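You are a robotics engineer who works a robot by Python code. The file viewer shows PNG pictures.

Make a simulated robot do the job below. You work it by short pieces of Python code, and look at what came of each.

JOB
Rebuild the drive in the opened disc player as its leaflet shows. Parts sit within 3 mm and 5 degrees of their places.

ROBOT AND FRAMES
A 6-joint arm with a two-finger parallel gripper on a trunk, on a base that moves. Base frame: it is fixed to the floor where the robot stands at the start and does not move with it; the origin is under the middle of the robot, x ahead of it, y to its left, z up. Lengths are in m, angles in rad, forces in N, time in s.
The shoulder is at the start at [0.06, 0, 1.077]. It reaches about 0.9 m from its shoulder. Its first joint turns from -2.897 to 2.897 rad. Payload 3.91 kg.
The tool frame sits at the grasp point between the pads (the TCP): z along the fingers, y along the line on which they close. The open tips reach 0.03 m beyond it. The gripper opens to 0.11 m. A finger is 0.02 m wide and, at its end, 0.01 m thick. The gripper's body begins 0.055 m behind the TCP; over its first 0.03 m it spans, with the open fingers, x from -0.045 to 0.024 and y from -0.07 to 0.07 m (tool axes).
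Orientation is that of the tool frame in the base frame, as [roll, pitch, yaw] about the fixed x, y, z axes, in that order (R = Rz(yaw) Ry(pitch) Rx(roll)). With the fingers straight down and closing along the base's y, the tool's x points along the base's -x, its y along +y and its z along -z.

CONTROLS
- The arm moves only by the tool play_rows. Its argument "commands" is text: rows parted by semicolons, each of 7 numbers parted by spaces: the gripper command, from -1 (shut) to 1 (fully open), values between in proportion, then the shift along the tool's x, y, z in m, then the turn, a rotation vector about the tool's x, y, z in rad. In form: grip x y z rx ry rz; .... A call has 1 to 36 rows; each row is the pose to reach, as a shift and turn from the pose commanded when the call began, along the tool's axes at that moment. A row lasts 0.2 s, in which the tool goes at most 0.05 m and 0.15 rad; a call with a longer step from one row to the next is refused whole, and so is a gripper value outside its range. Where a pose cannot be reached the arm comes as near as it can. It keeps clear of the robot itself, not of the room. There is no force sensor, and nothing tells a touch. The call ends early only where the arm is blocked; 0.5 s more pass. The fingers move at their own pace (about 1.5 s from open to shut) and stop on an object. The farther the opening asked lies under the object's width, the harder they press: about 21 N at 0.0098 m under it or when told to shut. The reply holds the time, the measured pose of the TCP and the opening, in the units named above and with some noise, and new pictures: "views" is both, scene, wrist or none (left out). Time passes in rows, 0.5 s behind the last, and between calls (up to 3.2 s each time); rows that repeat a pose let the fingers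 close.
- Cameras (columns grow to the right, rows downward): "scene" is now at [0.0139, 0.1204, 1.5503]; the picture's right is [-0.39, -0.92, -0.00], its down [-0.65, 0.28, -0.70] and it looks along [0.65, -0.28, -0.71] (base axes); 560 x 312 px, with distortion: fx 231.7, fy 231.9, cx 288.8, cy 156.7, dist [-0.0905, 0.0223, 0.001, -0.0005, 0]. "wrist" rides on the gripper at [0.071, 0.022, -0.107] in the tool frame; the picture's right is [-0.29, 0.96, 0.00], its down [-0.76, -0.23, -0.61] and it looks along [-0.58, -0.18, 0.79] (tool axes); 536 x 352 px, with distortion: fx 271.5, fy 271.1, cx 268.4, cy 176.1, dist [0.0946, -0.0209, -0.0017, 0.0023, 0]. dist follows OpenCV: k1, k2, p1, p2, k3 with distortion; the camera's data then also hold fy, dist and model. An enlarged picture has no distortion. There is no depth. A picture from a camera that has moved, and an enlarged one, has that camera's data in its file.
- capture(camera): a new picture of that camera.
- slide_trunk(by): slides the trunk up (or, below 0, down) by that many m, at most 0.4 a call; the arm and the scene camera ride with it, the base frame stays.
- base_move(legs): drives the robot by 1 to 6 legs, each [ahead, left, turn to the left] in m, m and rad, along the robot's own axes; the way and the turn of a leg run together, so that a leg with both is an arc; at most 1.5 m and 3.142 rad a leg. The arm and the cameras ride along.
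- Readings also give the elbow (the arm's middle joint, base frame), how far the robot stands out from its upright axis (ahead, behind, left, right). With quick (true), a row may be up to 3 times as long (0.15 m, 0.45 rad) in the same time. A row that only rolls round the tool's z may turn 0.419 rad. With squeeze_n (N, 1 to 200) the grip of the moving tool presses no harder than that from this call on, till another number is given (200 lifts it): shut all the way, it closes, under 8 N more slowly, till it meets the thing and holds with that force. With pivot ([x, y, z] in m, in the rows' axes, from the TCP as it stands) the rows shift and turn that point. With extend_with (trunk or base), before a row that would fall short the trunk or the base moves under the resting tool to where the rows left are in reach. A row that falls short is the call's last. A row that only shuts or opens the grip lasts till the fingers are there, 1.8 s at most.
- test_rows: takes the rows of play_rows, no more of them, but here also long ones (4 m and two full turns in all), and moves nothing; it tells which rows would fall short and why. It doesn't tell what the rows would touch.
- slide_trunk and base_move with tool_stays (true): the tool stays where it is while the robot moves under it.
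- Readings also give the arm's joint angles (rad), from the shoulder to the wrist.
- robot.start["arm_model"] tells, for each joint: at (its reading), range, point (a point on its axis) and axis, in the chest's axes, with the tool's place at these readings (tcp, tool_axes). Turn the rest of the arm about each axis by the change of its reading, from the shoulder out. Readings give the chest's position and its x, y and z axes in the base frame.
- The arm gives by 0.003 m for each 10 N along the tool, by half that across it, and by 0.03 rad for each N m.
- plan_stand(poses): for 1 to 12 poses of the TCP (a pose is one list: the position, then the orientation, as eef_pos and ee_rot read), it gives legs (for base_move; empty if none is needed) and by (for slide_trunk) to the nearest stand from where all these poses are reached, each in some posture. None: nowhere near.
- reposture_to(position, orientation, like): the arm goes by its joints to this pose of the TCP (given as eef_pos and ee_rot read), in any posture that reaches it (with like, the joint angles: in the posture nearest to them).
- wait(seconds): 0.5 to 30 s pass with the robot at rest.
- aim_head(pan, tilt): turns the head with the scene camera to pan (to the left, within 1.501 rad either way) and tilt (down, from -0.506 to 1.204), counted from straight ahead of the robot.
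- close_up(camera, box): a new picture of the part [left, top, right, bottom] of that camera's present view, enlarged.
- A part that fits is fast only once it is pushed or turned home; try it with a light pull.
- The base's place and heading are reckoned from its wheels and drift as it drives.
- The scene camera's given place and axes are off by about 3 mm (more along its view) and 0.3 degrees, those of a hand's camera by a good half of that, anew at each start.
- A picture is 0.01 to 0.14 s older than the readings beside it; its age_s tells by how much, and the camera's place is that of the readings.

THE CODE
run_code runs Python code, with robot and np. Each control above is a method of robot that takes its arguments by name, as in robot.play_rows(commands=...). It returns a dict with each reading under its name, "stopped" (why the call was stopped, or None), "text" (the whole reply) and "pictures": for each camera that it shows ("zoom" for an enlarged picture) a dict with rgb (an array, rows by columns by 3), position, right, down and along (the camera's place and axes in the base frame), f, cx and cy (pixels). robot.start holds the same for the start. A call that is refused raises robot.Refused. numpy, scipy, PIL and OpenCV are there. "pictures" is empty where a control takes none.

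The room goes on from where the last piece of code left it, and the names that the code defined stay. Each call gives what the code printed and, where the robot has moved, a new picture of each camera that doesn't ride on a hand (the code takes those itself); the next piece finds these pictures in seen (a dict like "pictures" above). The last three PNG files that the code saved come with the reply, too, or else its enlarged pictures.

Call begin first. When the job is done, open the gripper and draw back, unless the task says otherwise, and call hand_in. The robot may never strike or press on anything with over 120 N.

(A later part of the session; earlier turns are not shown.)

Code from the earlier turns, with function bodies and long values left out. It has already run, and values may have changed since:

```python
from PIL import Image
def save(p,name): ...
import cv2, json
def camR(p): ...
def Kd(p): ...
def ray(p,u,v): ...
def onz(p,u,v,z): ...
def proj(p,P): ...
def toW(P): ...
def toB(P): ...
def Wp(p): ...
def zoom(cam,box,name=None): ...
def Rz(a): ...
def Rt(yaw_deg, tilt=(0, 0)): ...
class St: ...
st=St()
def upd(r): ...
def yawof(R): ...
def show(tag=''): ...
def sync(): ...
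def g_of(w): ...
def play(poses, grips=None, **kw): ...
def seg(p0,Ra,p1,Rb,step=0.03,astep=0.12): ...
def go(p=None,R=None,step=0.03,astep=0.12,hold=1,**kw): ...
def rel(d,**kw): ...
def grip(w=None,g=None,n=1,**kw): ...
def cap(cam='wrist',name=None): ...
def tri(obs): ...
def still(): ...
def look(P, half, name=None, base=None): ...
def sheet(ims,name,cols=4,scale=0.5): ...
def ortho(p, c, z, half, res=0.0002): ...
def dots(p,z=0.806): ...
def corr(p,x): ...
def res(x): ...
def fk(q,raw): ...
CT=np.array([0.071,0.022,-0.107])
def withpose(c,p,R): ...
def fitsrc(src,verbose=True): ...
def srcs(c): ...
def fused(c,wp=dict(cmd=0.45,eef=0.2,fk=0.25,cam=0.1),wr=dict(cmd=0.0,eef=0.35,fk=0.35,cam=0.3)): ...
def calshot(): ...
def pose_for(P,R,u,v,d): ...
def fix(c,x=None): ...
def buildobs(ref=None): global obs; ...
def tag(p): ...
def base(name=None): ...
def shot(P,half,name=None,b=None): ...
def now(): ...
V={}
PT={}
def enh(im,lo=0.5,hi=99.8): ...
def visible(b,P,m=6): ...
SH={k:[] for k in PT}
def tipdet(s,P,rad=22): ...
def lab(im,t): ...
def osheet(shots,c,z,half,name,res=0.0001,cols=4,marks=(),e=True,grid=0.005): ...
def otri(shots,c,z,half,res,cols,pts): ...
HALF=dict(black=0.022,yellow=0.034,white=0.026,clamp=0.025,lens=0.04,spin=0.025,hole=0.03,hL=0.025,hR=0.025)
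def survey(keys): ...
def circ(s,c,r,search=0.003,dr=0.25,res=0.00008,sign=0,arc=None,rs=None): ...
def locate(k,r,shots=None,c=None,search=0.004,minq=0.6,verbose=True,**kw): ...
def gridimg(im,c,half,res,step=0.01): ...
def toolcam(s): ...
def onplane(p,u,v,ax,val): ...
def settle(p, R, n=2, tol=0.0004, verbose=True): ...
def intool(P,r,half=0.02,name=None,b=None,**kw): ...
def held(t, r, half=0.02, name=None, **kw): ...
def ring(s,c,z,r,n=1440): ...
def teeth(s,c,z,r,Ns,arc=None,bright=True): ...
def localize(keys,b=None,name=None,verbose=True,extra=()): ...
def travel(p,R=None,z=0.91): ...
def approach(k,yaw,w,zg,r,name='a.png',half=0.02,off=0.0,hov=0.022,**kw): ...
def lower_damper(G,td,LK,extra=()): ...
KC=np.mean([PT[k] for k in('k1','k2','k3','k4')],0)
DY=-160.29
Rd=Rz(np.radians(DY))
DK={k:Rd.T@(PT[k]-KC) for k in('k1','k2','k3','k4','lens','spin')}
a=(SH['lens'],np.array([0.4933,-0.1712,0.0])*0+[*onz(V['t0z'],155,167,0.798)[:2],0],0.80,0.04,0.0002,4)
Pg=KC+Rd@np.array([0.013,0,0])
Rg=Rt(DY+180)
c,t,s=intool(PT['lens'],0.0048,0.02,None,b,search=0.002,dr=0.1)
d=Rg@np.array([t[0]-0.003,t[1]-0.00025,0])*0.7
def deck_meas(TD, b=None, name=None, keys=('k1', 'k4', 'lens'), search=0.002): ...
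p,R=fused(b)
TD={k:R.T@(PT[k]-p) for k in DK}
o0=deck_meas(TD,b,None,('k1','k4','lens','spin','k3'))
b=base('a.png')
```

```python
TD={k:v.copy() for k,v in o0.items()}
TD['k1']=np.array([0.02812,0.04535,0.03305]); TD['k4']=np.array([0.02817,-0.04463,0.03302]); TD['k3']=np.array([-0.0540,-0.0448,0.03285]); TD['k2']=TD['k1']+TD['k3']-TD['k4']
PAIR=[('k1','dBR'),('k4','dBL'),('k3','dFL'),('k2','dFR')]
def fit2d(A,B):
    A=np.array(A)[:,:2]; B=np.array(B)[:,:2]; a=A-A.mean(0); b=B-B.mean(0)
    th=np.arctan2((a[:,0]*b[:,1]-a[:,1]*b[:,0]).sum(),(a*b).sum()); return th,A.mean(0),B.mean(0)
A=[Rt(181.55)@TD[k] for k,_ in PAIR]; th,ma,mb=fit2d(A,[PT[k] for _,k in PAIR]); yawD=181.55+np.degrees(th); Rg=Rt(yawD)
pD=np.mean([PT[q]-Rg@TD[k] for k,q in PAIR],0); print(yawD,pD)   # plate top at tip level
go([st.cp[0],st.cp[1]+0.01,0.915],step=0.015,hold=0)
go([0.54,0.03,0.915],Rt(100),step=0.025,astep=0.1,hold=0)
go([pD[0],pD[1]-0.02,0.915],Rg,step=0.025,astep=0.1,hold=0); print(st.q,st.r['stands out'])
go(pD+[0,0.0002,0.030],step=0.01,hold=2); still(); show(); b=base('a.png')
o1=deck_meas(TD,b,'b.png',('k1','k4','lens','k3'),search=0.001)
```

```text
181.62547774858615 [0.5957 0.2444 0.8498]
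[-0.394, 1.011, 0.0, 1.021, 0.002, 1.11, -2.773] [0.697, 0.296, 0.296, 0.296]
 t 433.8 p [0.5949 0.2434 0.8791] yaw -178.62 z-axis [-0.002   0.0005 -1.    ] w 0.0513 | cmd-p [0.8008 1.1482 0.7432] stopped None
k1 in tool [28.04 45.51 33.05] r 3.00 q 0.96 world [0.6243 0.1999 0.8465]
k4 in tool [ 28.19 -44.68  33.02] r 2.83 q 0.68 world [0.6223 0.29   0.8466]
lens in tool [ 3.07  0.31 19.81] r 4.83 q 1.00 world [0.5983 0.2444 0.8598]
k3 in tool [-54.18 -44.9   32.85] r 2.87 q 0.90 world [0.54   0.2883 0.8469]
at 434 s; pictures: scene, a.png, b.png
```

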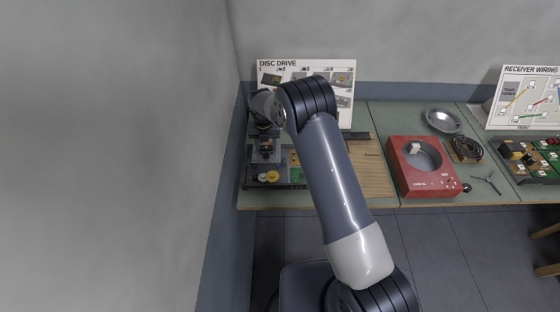

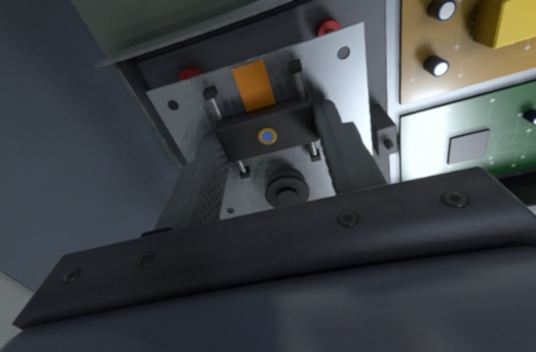

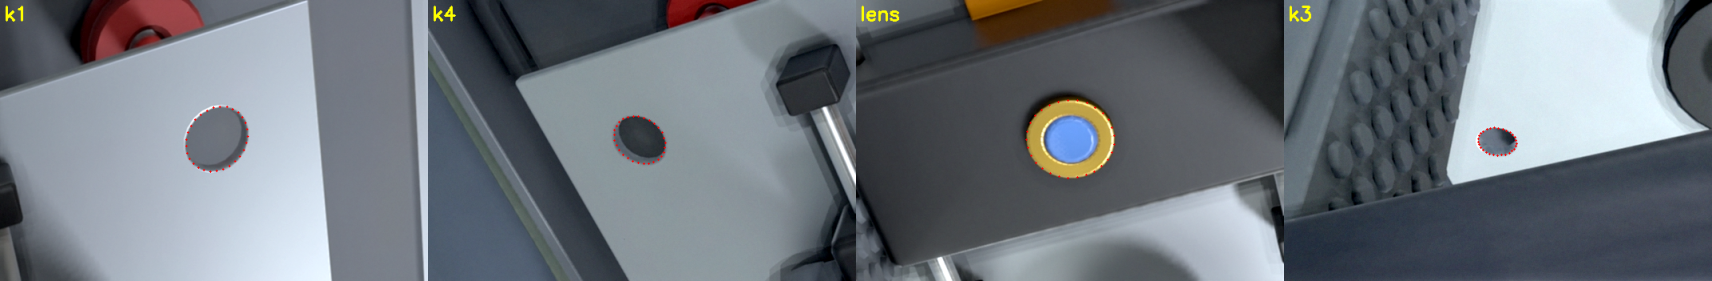

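```python
Rg=Rt(yawD+0.15)
go(st.cp+[0.0005,-0.0002,0],Rg,hold=1)
rel([0,0,-0.0265],step=0.004,hold=2); still(); show(); b=base('a.png')
def deckview(name,keys=('k1','k4','k3')):
    b=base(); p,R=fused(b); ims=[]
    for k,q in PAIR:
        if k not in keys: continue
        P=p+R@TD[k]; s=shot(P,0.008,None,b); im=enh(s['rgb']).copy()
        u,v=proj(s,PT[q])[0]; cv2.drawMarker(im,(int(round(u)),int(round(v))),(255,0,0),cv2.MARKER_CROSS,12)
        u,v=proj(s,P)[0]; cv2.drawMarker(im,(int(round(u)),int(round(v))),(0,255,0),cv2.MARKER_TILTED_CROSS,8)
        ims.append(lab(im,k)); print(k,'hole - tip mm',((P-PT[q])*1000).round(2))
    sheet(ims,name,len(ims),1.0)
deckview('b.png')
```

```text
t 437.0 p [0.5973 0.2433 0.8525] yaw -178.17 z-axis [-0.003   0.0005 -1.    ] w 0.0513 | cmd-p [-1.0292  1.0931  0.8432] stopped None
k1 hole - tip mm [0.71 0.06 3.06]
k4 hole - tip mm [ 0.34 -0.23  2.97]
k3 hole - tip mm [ 0.31 -0.49  3.34]
at 437 s; pictures: scene, a.png, b.png
```

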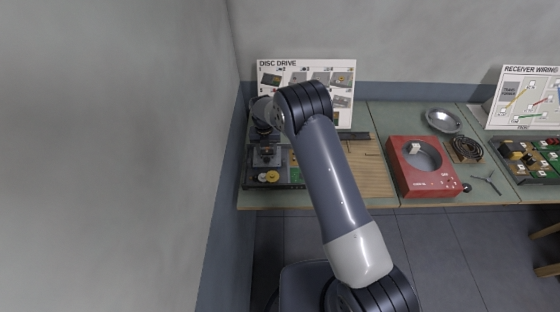

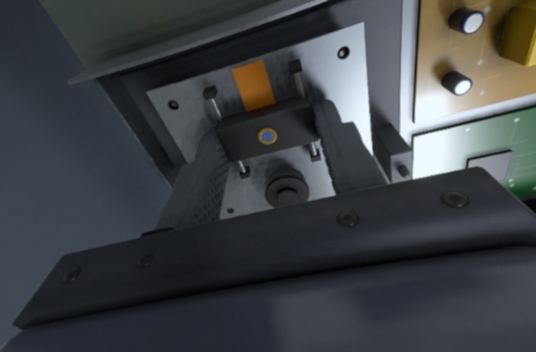

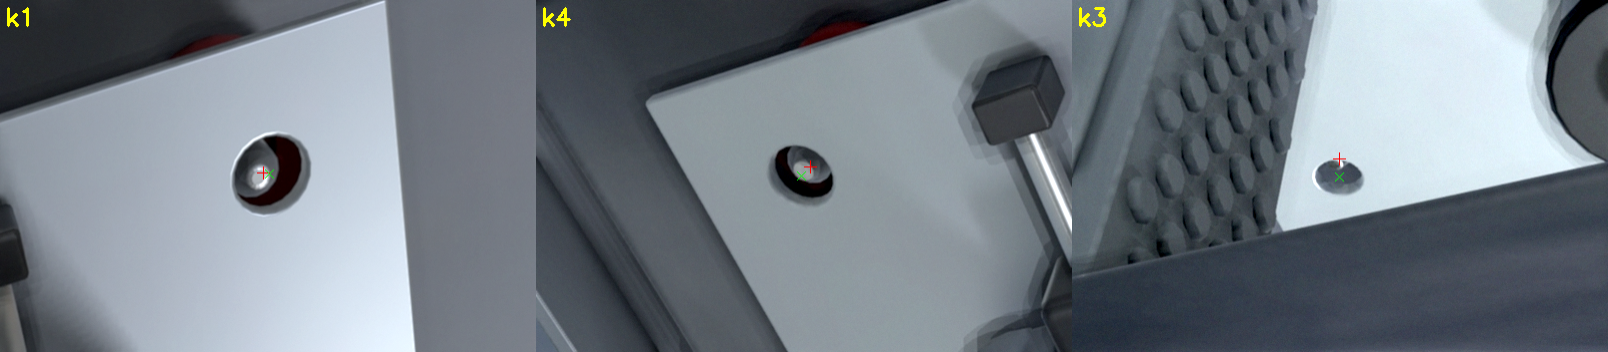

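```python
go(st.cp+[-0.0007,0.0004,0],Rt(yawD+0.05),hold=2); still(); deckview('a.png')
rel([0,0,-0.006],step=0.0015,hold=2); still(); show(); deckview('b.png')
```

```text
k1 hole - tip mm [0.39 0.24 3.08]
k4 hole - tip mm [ 0.03 -0.05  2.99]
k3 hole - tip mm [-0.01 -0.31  3.36]
 t 440.0 p [0.5952 0.243  0.8457] yaw -178.17 z-axis [-0.003   0.0005 -1.    ] w 0.0513 | cmd-p [0.3583 1.7968 1.6432] stopped None
k1 hole - tip mm [-0.35  0.49 -3.02]
k4 hole - tip mm [-0.7  0.2 -3.1]
k3 hole - tip mm [-0.74 -0.04 -2.71]
at 440 s; pictures: scene, a.png, b.png
```

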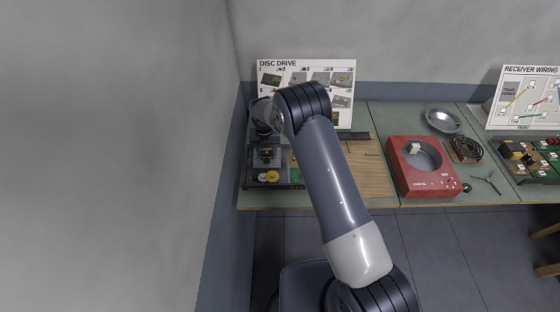

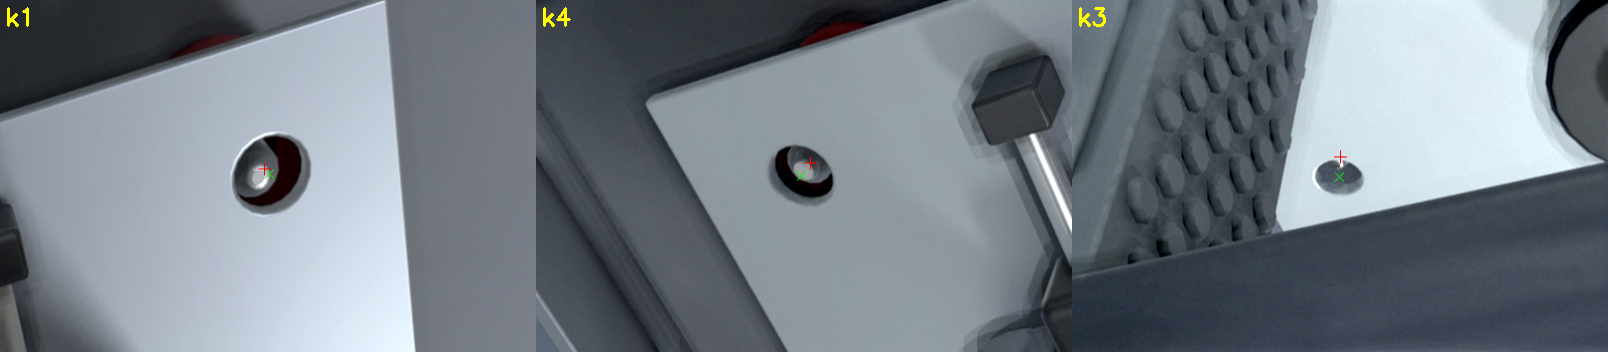

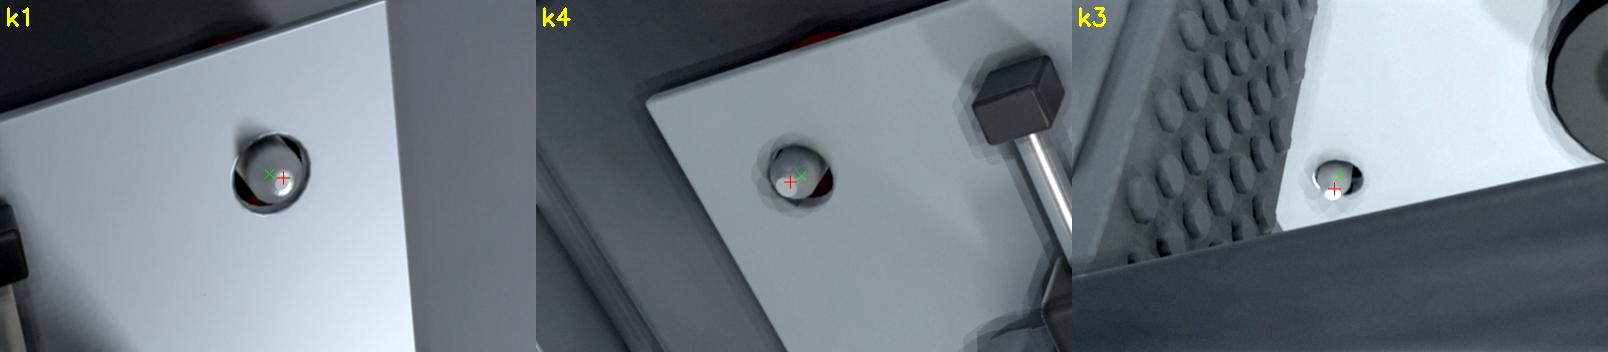

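```python
rel([0,0,-0.0040],step=0.001,hold=2); still(); show(); deckview('a.png')
o1=deck_meas(TD,None,None,('lens',),search=0.001)
```

```text
t 441.8 p [0.5957 0.2438 0.8426] yaw -178.17 z-axis [-0.003   0.0005 -1.    ] w 0.0513 | cmd-p [-0.1425  0.991   0.7432] stopped None
k1 hole - tip mm [-0.42  0.52 -6.75]
k4 hole - tip mm [-0.85  0.22 -6.82]
k3 hole - tip mm [-0.89 -0.1  -6.45]
lens in tool [ 3.07  0.31 19.81] r 4.83 q 1.00 world [0.5982 0.2444 0.8234]
at 442 s; pictures: scene, a.png
```

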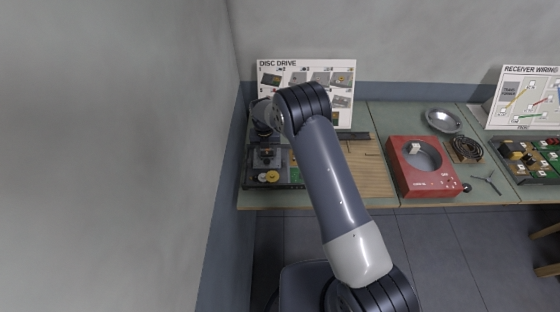

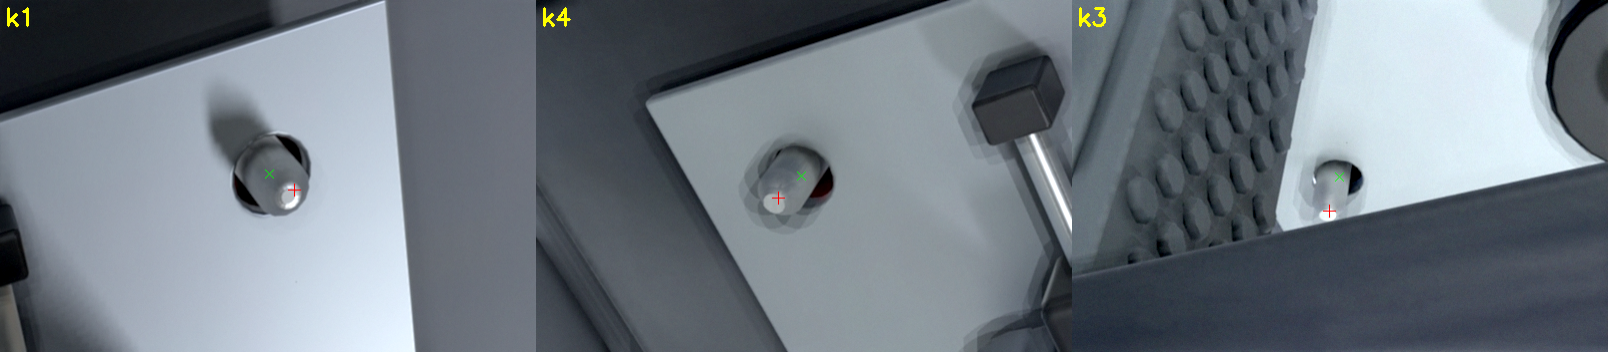

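```python
grip(0.060,n=3); still(); deckview('a.png')
o1=deck_meas(TD,None,None,('lens',),search=0.001)
rel([0,0,0.03],step=0.005); go([0.59,0.235,0.91],step=0.015); grip(0.10)
PC=np.mean([PT[k] for k in('dFL','dFR','dBL','dBR')],0); PC[2]=0.8103; Rp=Rz(np.radians(1.6))
PT['lensF']=PC+Rp@DK['lens']; PT['spinF']=PC+Rp@DK['spin']; SH['lensF']=[]; SH['spinF']=[]; HALF['spinF']=0.02
for p_,R_ in (([0.58,0.235,0.91],Rt(180)),([0.57,0.235,0.91],Rt(90)),([0.57,0.235,0.92],Rt(0))):
    go(p_,R_,astep=0.14); still(); survey(['lensF','spinF'])
b=base(); s=shot([0.575,0.245,0.81],0.07,None,b); Image.fromarray(enh(s['rgb'])).save('b.png')
print(PT['lensF'],PT['spinF'])
locate('lensF',0.0048,search=0.002,dr=0.1); localize(['dFL','dFR','dBL','dBR'],b)
try: locate('spinF',0.0066,search=0.002,dr=0.1,minq=0.4)
except Exception as e: print(e)
```

```text
k1 hole - tip mm [-0.24  0.4  -6.9 ]
k4 hole - tip mm [-0.67  0.11 -7.02]
k3 hole - tip mm [-0.71 -0.22 -6.64]
lens in tool [ 2.49  0.04 19.81] r 4.87 q 1.00 world [0.5978 0.2446 0.8232]
[0.5988 0.2442 0.8235] [0.5558 0.243  0.8263]
lensF [0.5985 0.2449 0.8239] r 4.82 views [0, 1, 2] err [0.35 0.35 0.14]
loc ['dFL', 'dFR', 'dBL', 'dBR'] shift mm [-0.4  -0.57 -0.07] rot [-0.01 -0.01 -0.07] res mm [-0.1   0.03  0.16 -0.29  0.02  0.03 -0.1   0.06]
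spinF [0.5555 0.2436 0.8261] r 6.71 views [0, 1, 2] err [0.49 0.44 0.08]
at 455 s; pictures: scene, a.png, b.png
```

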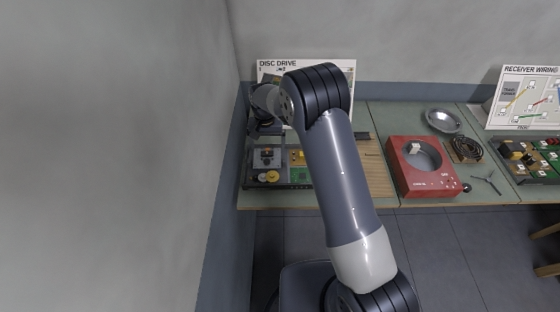

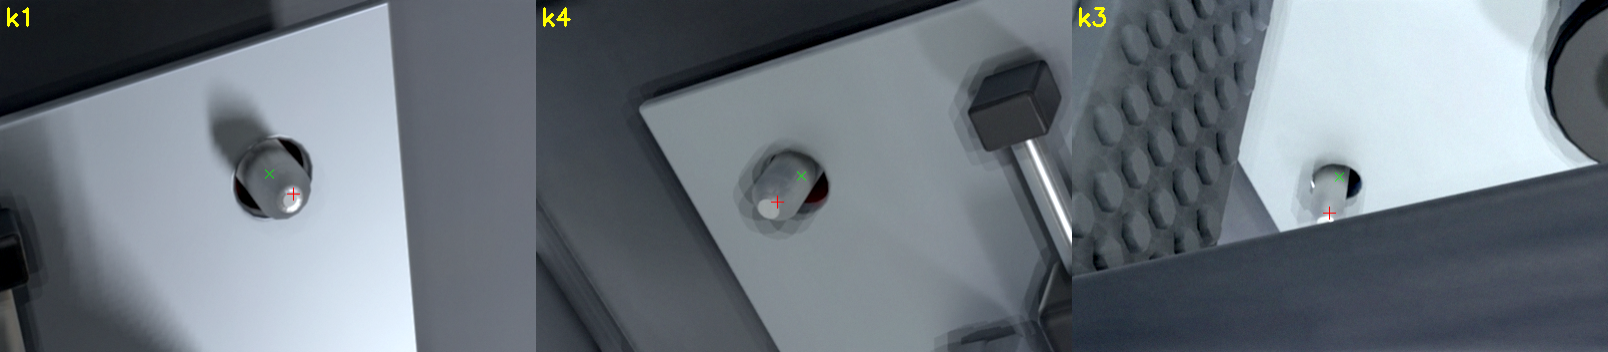

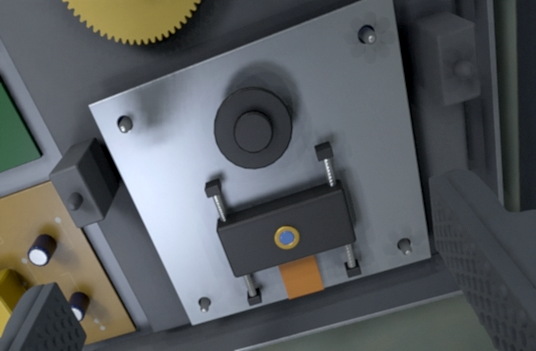

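```python
R_=Rt(15,(0,-35)); LP=np.array([0.845,-0.02,0.885])
p_=pose_for(LP,R_,268,95,0.36); print(p_)
go([0.56,0.15,1.0]); go(p_,R_); grip(0.11); still(); b=base()
def leaf(P,half,name):
    s=shot(P,half,None,b); Image.fromarray(cv2.resize(s['rgb'][::-1,::-1],None,fx=1.5,fy=1.5,interpolation=cv2.INTER_CUBIC)).save(name)
leaf([0.855,-0.075,0.905],0.045,'a.png'); leaf([0.855,0.025,0.905],0.045,'b.png'); leaf([0.815,-0.03,0.83],0.05,'c.png')
```

```text
[ 0.6735 -0.0499  1.0439]
at 460 s; pictures: scene, a.png, b.png, c.png
```

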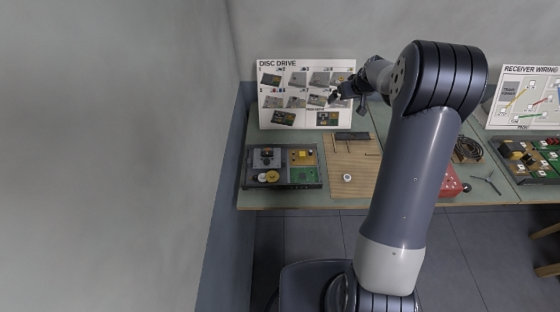

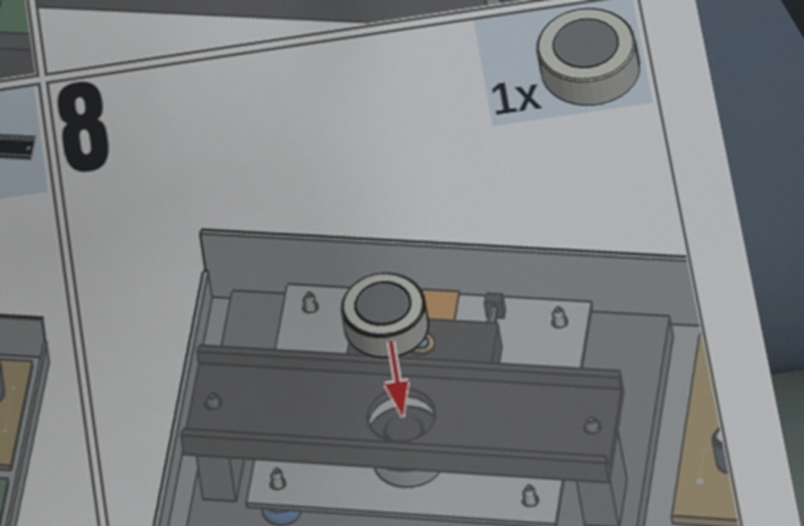

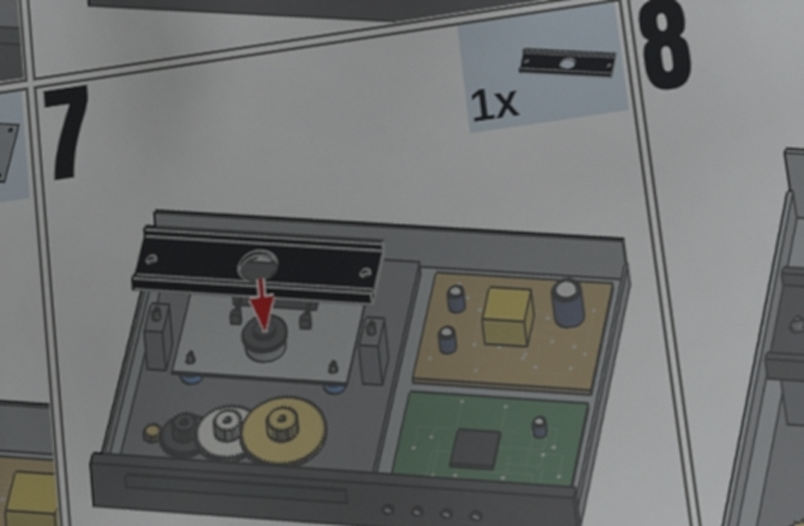

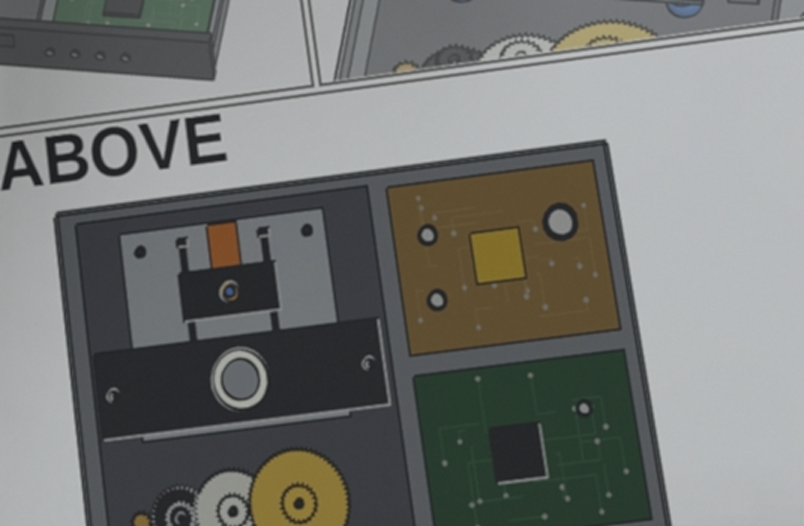

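```python
go([0.64,-0.10,1.0],Rt(30)); grip(0.054)
BC=(PT['hL']+PT['hR'])/2; BC[2]=0.8003; Rg=Rt(91.43)
Pg=BC+Rg@np.array([0.012,0,0])
travel(np.array([Pg[0]+0.0005,Pg[1]+0.0003,0.850]),Rg); still(); b=base()
c,t,s=intool(BC,0.0122,0.025,'a.png',b,search=0.002,dr=0.06,res=0.00012)
d=Rg@np.array([t[0]+0.012,t[1]-0.00025,0])*0.7; print(d); assert np.linalg.norm(d)<0.003
go(st.cp+d+[0,0,0.826-0.850],step=0.006,hold=2); still(); show(); b=base('b.png')
c,t,s=intool(BC,0.0122,0.025,None,b,search=0.002,dr=0.06,res=0.00012)
c,t,s=intool(PT['hR'],0.0029,0.015,'c.png',b,search=0.002,dr=0.1)
```

```text
circle [ 0.7128 -0.1266  0.8003] r 12.13 q 0.92 in tool mm [-13.38  -0.63  50.1 ]
[0.0006 0.001  0.    ]
 t 468.6 p [ 0.7134 -0.1402  0.826 ] yaw 91.31 z-axis [-0.0026 -0.0011 -1.    ] w 0.0537 | cmd-p [0.001  1.7286 0.    ] stopped None
circle [ 0.7125 -0.127   0.8003] r 12.14 q 0.92 in tool mm [-11.52   0.31  26.07]
circle [ 0.7141 -0.1955  0.8007] r 2.96 q 0.93 in tool mm [56.99  0.27 25.58]
at 469 s; pictures: scene, a.png, b.png, c.png
```

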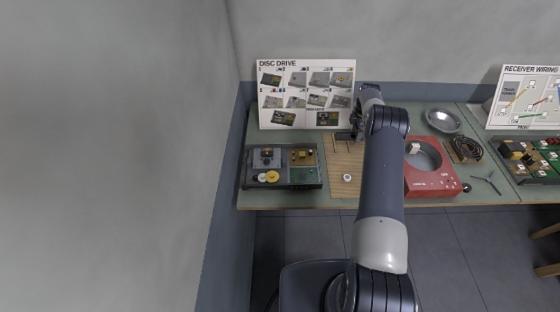

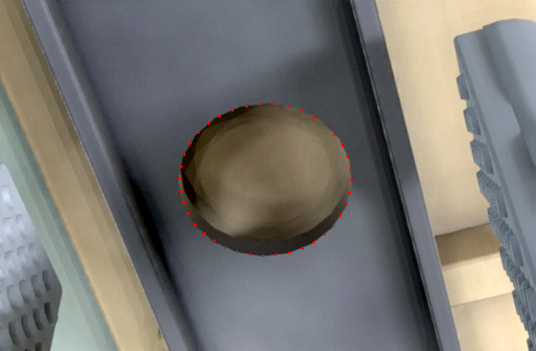

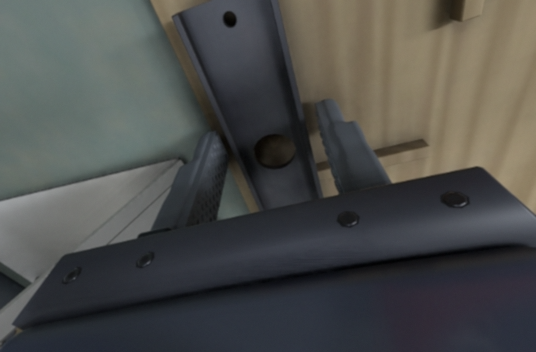

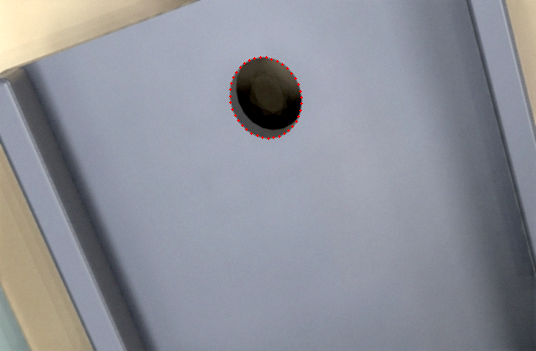

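```python
grip(0.044,n=2); grip(g=-1,n=3,squeeze_n=21); still(); show()
b=base(); BC[2]=0.8007
c,tc0,s=intool(BC,0.0122,0.025,None,b,search=0.002,dr=0.06,res=0.00012)
c,tr0,s=intool(PT['hR'],0.0029,0.015,None,b,search=0.002,dr=0.1)
rel([0,0,0.025],step=0.004); still(); show()
c,tc,s=held(tc0,0.0122,0.025,'a.png',search=0.002,dr=0.06,res=0.00012)
c,tr,s=held(tr0,0.0029,0.015,'b.png',search=0.002,dr=0.1)
```

```text
t 470.9 p [ 0.7132 -0.1399  0.8258] yaw 91.31 z-axis [-0.0047  0.0029 -1.    ] w 0.0416 | cmd-p [0.1926 1.4978 0.2   ] stopped None
circle [ 0.7122 -0.1273  0.8007] r 12.11 q 0.90 in tool mm [-11.17   0.32  25.45]
circle [ 0.7139 -0.1956  0.8007] r 2.95 q 0.90 in tool mm [57.06  0.22 25.29]
 t 473.4 p [ 0.7124 -0.1392  0.8496] yaw 91.31 z-axis [-0.0047  0.0029 -1.    ] w 0.0416 | cmd-p [1.0492 0.7793 1.4   ] stopped None
circle [ 0.7122 -0.1272  0.8255] r 12.16 q 0.96 in tool mm [-11.14   0.31  25.45]
circle [ 0.7139 -0.1954  0.8255] r 2.98 q 1.00 in tool mm [57.07  0.24 25.29]
at 473 s; pictures: scene, a.png, b.png
```

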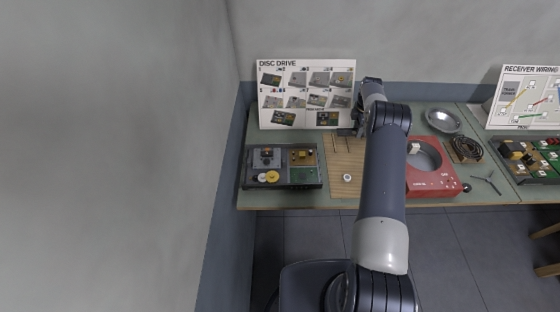

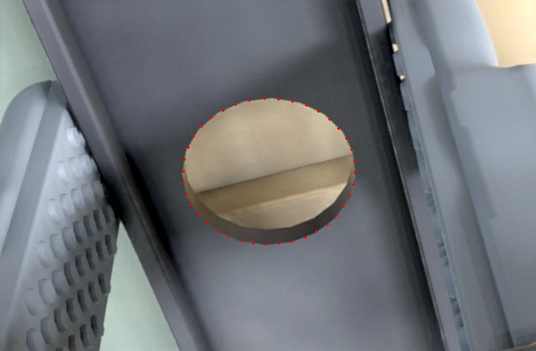

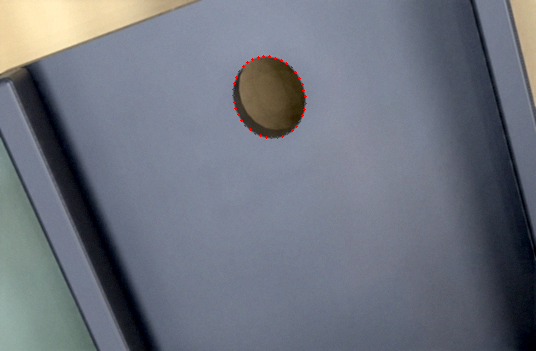

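```python
TB=dict(hR=np.array([0.05707,0.00024,0.0253]),c=np.array([-0.01095,0.00031,0.0253]),hL=np.array([-0.07895,0.00038,0.0253]))
PM=(PT['pL']+PT['pR'])/2; Rg=Rt(91.6)
go([0.69,-0.14,0.91],step=0.015,hold=0)
pB=PM+[0,0,0.006]-Rg@TB['c']
go([pB[0],pB[1],0.91],Rg,step=0.025,hold=0); go(pB+[0.0002,0.0003,0],step=0.01,hold=2); still(); b=base('a.png')
def bview(name):
    b=base(); p,R=localize(['dBR','dBL','g3'],b)
    for k,q in(('hR','pR'),('hL','pL')): print(k,'hole - tip mm',((p+R@TB[k]-PT[q])*1000).round(2))
    p0,R0_=fused(b); P=p0+R0_@TB['hR']; s=shot(P,0.008,None,b); im=enh(s['rgb']).copy()
    u,v=proj(s,P+(PT['pR']-(p+R@TB['hR'])))[0]; cv2.drawMarker(im,(int(round(u)),int(round(v))),(255,0,0),cv2.MARKER_CROSS,12)
    u,v=proj(s,P)[0]; cv2.drawMarker(im,(int(round(u)),int(round(v))),(0,255,0),cv2.MARKER_TILTED_CROSS,8)
    c,t,s2=intool(p0+R0_@TB['c'],0.0122,0.025,None,b,search=0.002,dr=0.06,res=0.00012)
    sheet([im,enh(s2['rgb'])],name,2,1.0); print('yaw',yawof(R),R[:,2])
    return p,R
p,R=bview('b.png')
```

```text
loc ['dBR', 'g3'] shift mm [-0.17 -0.67 -0.15] rot [-0.01 -0.    0.03] res mm [ 0.03  0.02 -0.03 -0.08]
hR hole - tip mm [-0.52 -0.98  5.66]
hL hole - tip mm [-0.22 -0.9   5.62]
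circle [0.5558 0.243  0.8438] r 12.07 q 0.83 in tool mm [-11.11   0.3   25.3 ]
yaw 91.3709751211709 [-0.0052 -0.0004 -1.    ]
at 481 s; pictures: scene, a.png, b.png
```

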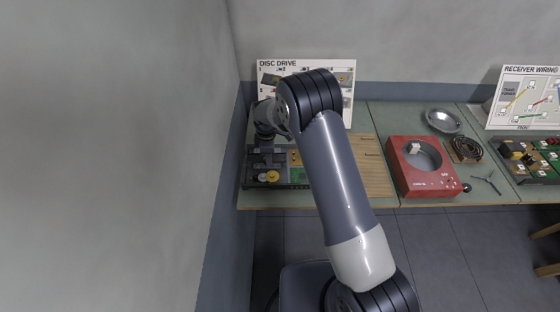

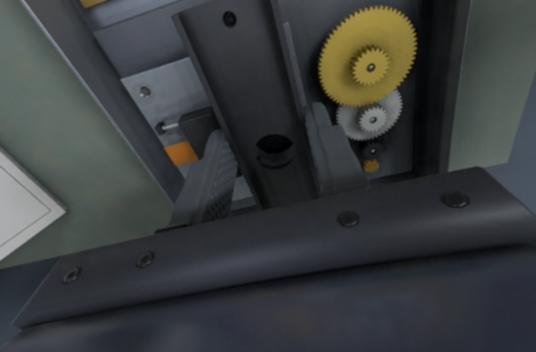

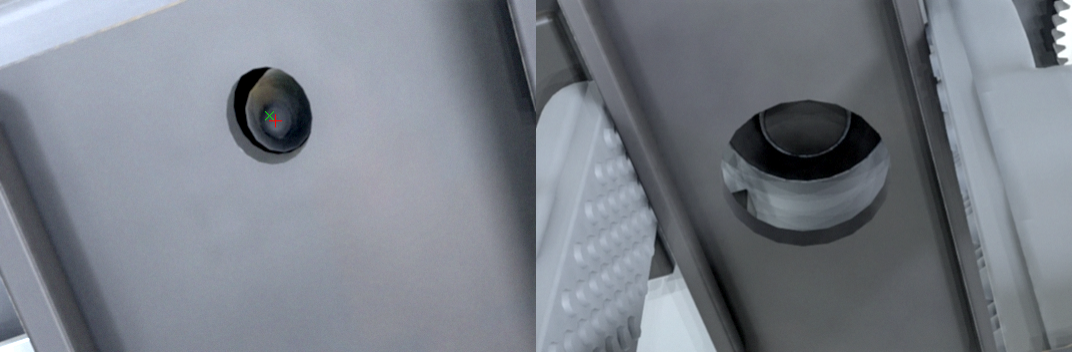

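```python
rel([0.0004,0.0009,-0.001],hold=2); still(); p,R=bview('a.png')
e=p+R@TB['c']-PM; assert np.linalg.norm(e[:2])<0.0008
rel([-e[0]/2,-e[1]/2,-0.0052],step=0.0013,hold=2); still(); show(); p,R=bview('b.png')
```

```text
loc ['dBR', 'g3'] shift mm [ 0.02 -0.97 -0.21] rot [-0.01 -0.01  0.02] res mm [ 0.03  0.   -0.05 -0.06]
hR hole - tip mm [ 0.34 -0.11  4.61]
hL hole - tip mm [ 0.64 -0.03  4.68]
circle [0.5564 0.2441 0.8429] r 12.07 q 0.86 in tool mm [-11.1    0.31  25.3 ]
yaw 91.37313952187107 [-0.0052  0.0004 -1.    ]
 t 484.4 p [0.5569 0.2324 0.8625] yaw 91.31 z-axis [-0.0046  0.0009 -1.    ] w 0.0416 | cmd-p [0.0148 0.9615 0.6   ] stopped None
loc ['dBR', 'g3'] shift mm [-0.05 -0.62 -0.14] rot [-0.01 -0.01  0.04] res mm [ 0.03  0.02 -0.03 -0.08]
hR hole - tip mm [-0.08  0.29 -0.47]
hL hole - tip mm [ 0.24  0.37 -0.47]
circle [0.5561 0.2442 0.8377] r 12.07 q 0.85 in tool mm [-11.09   0.31  25.3 ]
yaw 91.3664306397366 [-0.0054 -0.0002 -1.    ]
at 484 s; pictures: scene, a.png, b.png
```

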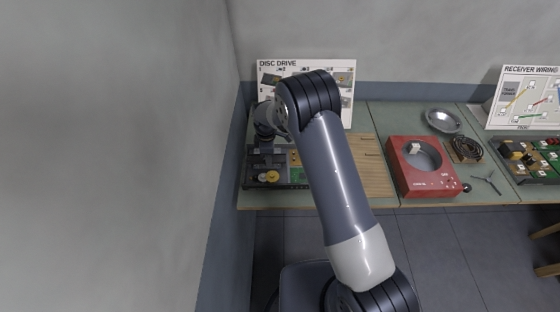

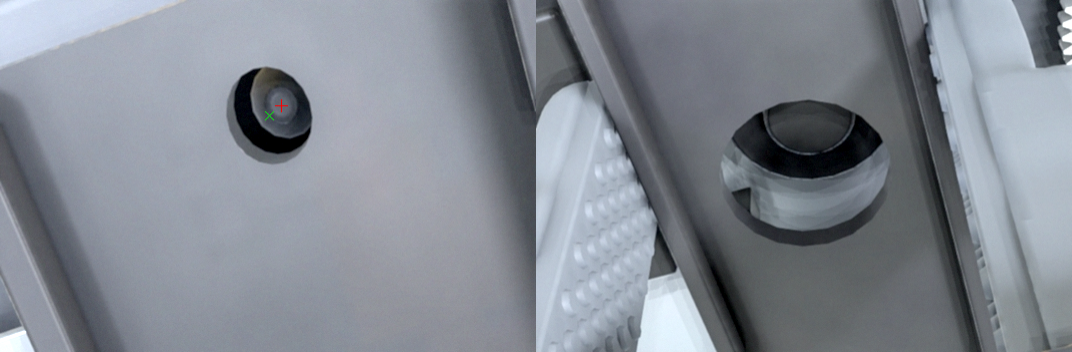

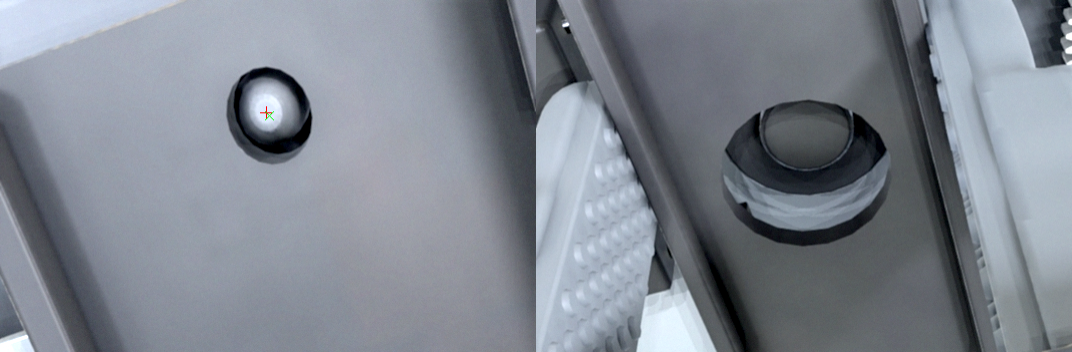

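```python
rel([0,-0.0001,-0.0043],step=0.001,hold=2); still(); show(); p,R=bview('a.png')
```

```text
t 486.4 p [0.5555 0.2308 0.8599] yaw 91.54 z-axis [-0.0007  0.003  -1.    ] w 0.0416 | cmd-p [ 1.4388  2.4339 -1.1   ] stopped None
loc ['dBR', 'g3'] shift mm [ 0.1  -0.68 -0.01] rot [-0.01 -0.01  0.02] res mm [-0.02  0.02 -0.   -0.05]
hR hole - tip mm [-0.13 -0.07 -3.69]
hL hole - tip mm [-0.16 -0.01 -3.44]
circle [0.5557 0.2439 0.8344] r 12.09 q 0.92 in tool mm [-11.1    0.29  25.3 ]
yaw 91.51429169627265 [-0.0013  0.0018 -1.    ]
at 486 s; pictures: scene, a.png
```

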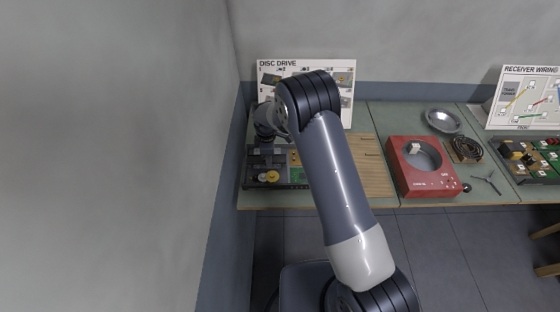

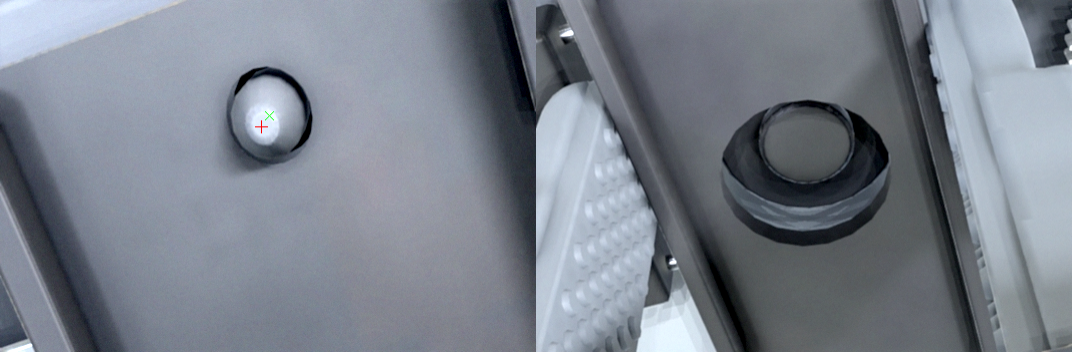

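```python
rel([0,0,0.0005],hold=1); grip(0.050,n=3); rel([0,0,0.025],step=0.005); go([0.556,0.25,0.93],step=0.015); grip(0.10)
PT['bC']=np.array([PM[0],PM[1],0.8342]); PT['bL']=np.array([*PT['pL'][:2],0.8342]); PT['bR']=np.array([*PT['pR'][:2],0.8342]); HALF['bC']=0.025
for k in('bC','bL','bR'): SH[k]=[]
for p_,R_ in (([0.556,0.265,0.93],Rt(90)),([0.556,0.21,0.93],Rt(90)),([0.555,0.235,0.94],Rt(0)),([0.556,0.21,0.93],Rt(-60))):
    go(p_,R_,astep=0.14); still(); survey(['bC','bL','bR'])
    if abs(yawof(R_))<1: s=shot([0.56,0.245,0.82],0.07); Image.fromarray(enh(s['rgb'])).save('a.png')
sheet([enh(s['rgb']) for s in SH['bL']+SH['bR']],'b.png',4,0.7)
PT['bC'],rb=locate('bC',0.0122,search=0.002,dr=0.06,res=0.00012)
for k in('bL','bR'):
    try: locate(k,0.0029,search=0.001,dr=0.1,minq=0.35)
    except Exception as e: print(k,e)
```

```text
bC [0.5559 0.2434 0.8351] r 12.05 views [0, 1, 2, 3] err [0.31 0.23 0.33 0.19]
bL [0.5539 0.3112 0.8358] r 2.92 views [0, 1, 2] err [0.24 0.05 0.19]
bR [0.5579 0.1754 0.8354] r 2.94 views [0, 1, 2] err [0.29 0.26 0.05]
at 500 s; pictures: scene, a.png, b.png
```

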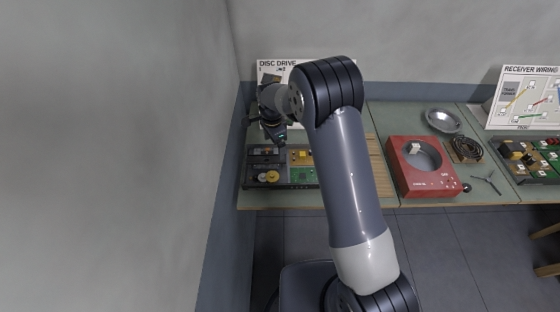

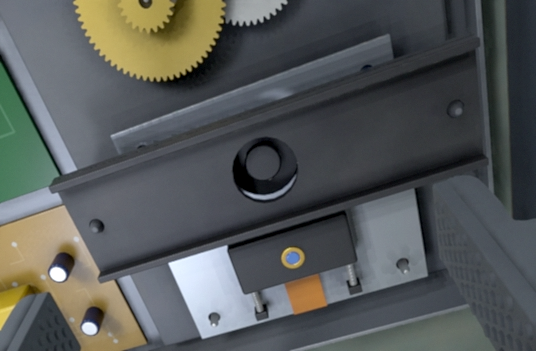

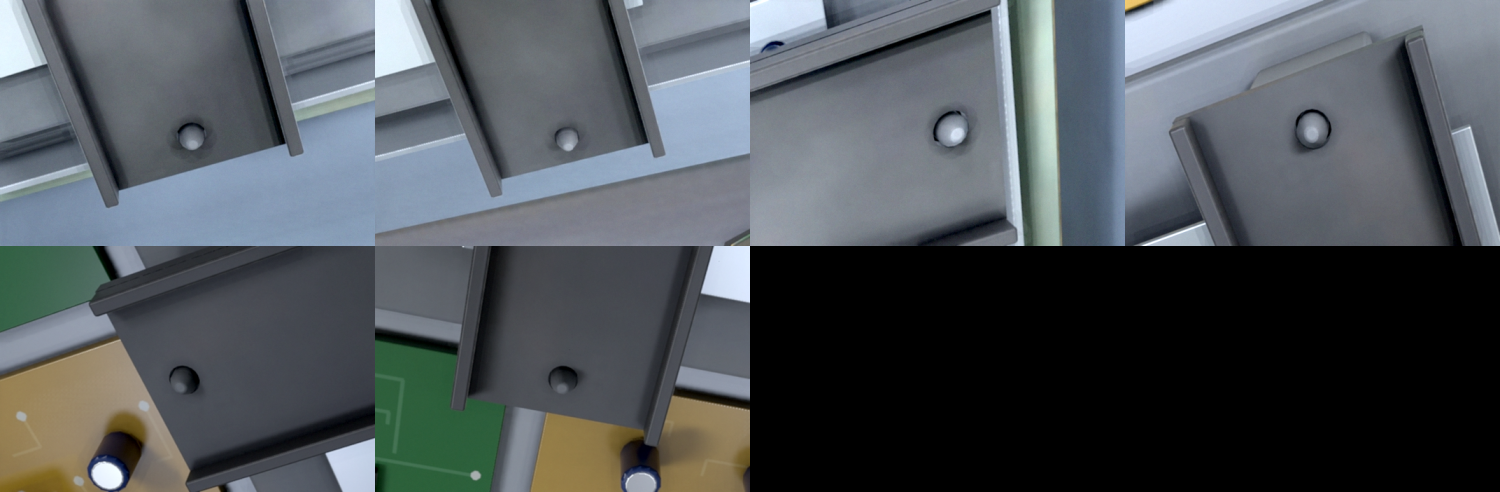

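```python
R_=Rt(15,(0,-30)); CP=PT['clamp']-[0,0,0.008]
p_=pose_for(CP,R_,268,150,0.24); print(p_,p_+R_@CT)
go([0.50,0.05,0.95],Rt(0)); grip(0.11); go(p_+[0,0,0.04],R_); go(p_,R_,step=0.015); still(); b=base('a.png')
s=shot(CP,0.02,None,b); im=enh(s['rgb']).copy()
A=np.linspace(0,6.283,60)
for r_,z_,col in((0.015,0.8031,(255,0,0)),(0.015,0.7910,(0,255,0)),(0.011,0.7865,(0,0,255))):
    for u,v in proj(s,np.c_[CP[0]+r_*np.cos(A),CP[1]+r_*np.sin(A),z_+0*A]): cv2.circle(im,(int(round(u)),int(round(v))),1,col,-1)
Image.fromarray(cv2.resize(im[::-1,::-1],None,fx=2,fy=2)).save('b.png')
```

```text
[ 0.403  -0.0767  0.8538] [ 0.2862 -0.0852  0.9109]
at 507 s; pictures: scene, a.png, b.png
```

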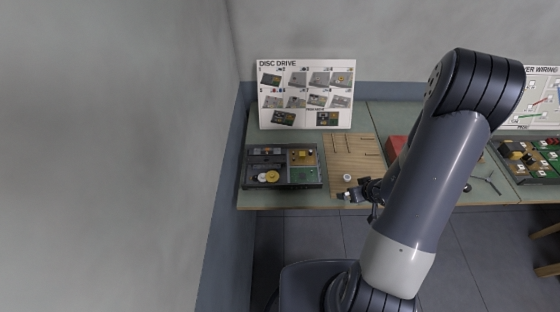

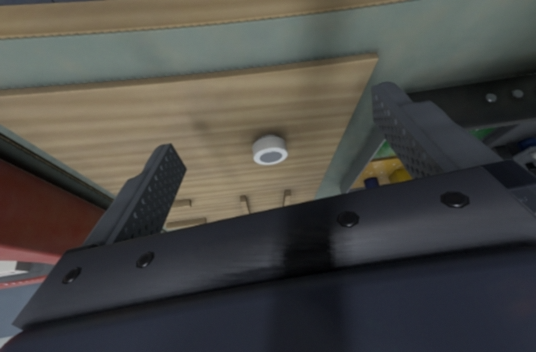

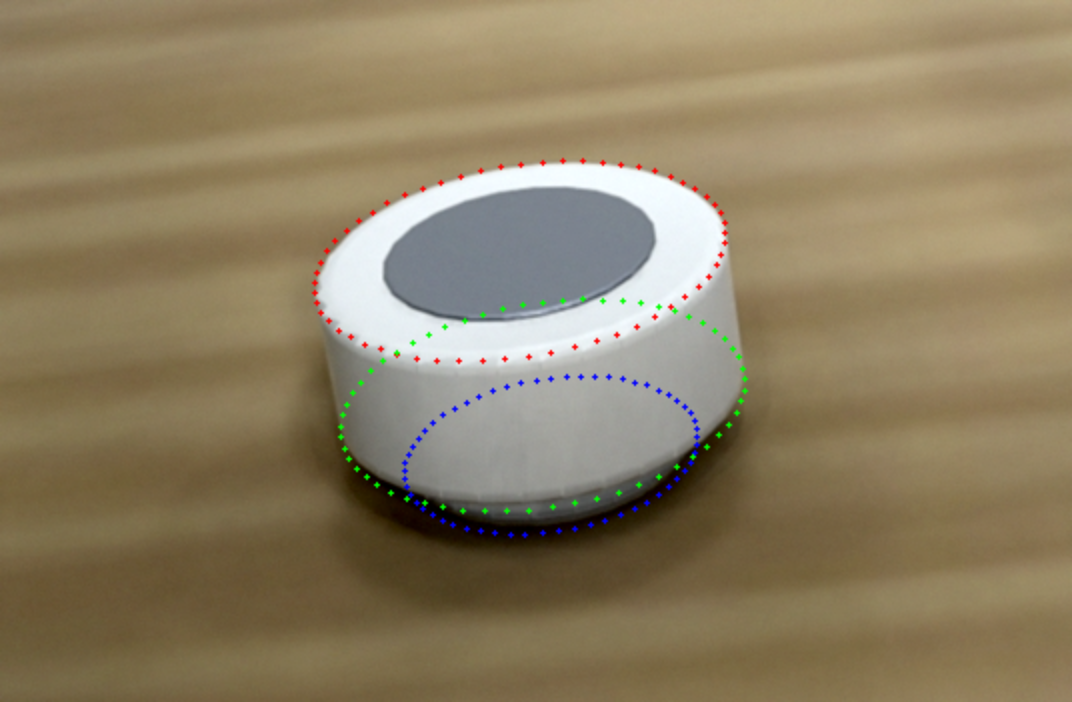

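```python
go(st.cp+[0,0,0.05],step=0.015,hold=0); go([0.47,-0.068,0.91],Rt(1.5))
c,t,s=approach('clamp',1.5,0.044,0.8245,0.00996,half=0.028,search=0.002,dr=0.06,res=0.0001)
```

```text
circle [ 0.4958 -0.0674  0.8031] r 9.99 q 0.94 in tool mm [ 0.48  0.33 43.49]
 t 515.4 p [ 0.4947 -0.0693  0.8242] yaw 1.40 z-axis [ 0.0009  0.0056 -1.    ] w 0.0438 | cmd-p [0.6853 1.797  0.3   ] stopped None
circle [ 0.4957 -0.0671  0.8031] r 9.98 q 0.96 in tool mm [-0.59  1.03 21.47]
at 515 s; pictures: scene, h_a.png, a.png
```

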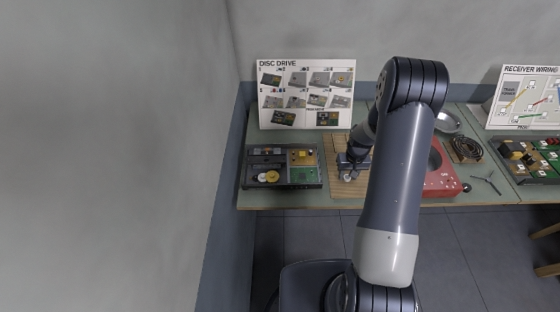

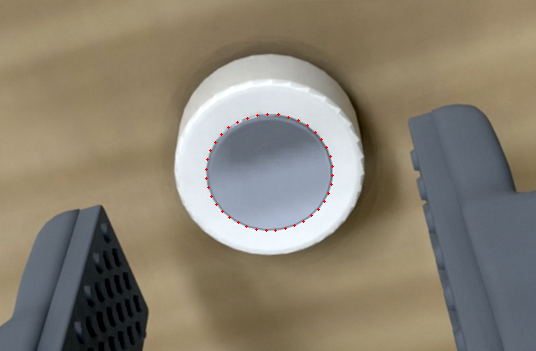

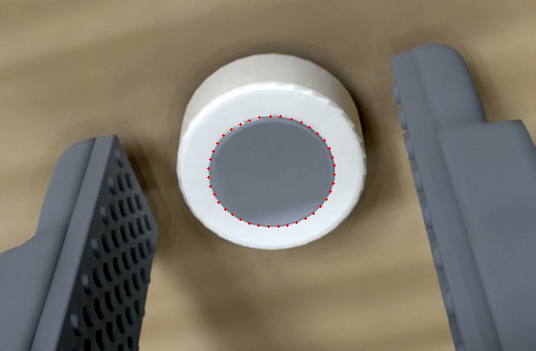

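```python
CK=dict(search=0.002,dr=0.06,res=0.0001)
grip(0.034,n=2); grip(g=-1,n=3,squeeze_n=12); still(); show()
rel([0,0,0.034],step=0.008); still()
c,tk_,s=held(t,0.00996,0.025,name='a.png',**CK)
G=np.array([0.5559,0.2433,0.8347]); HC=np.array([0,0,0.0166]); Rg=Rt(1.5)
travel(G+[0.0003,0.0005,0.003]-Rg@(tk_+HC),Rg); still(); b=base('b.png')
c,t,s=held(tk_,0.00996,0.025,**CK)
EX=[('bL',0.0029,dict(dr=0.1)),('bR',0.0029,dict(dr=0.1))]
p,R=localize(['dBL','dBR','g3'],b,'c.png',extra=EX); print('stub - hole',(p+R@(t+HC)-G)*1000,R[:,2])
```

```text
t 517.9 p [ 0.4958 -0.0697  0.8248] yaw 1.46 z-axis [-0.0031  0.0035 -1.    ] w 0.0291 | cmd-p [-0.4152  2.183  -0.3   ] stopped None
circle [ 0.4968 -0.0679  0.8373] r 10.03 q 0.94 in tool mm [-0.86  0.24 21.47]
circle [0.5554 0.2432 0.854 ] r 10.05 q 0.85 in tool mm [-0.86  0.23 21.47]
loc ['dBL', 'g3', 'bR'] shift mm [-0.86 -0.43 -0.65] rot [-0.01  0.03  0.02] res mm [-0.06 -0.03 -0.11  0.02  0.15 -0.06]
stub - hole [-1.3719 -0.5325  2.0395] [-0.0019  0.0015 -1.    ]
at 525 s; pictures: scene, a.png, b.png, c.png
```

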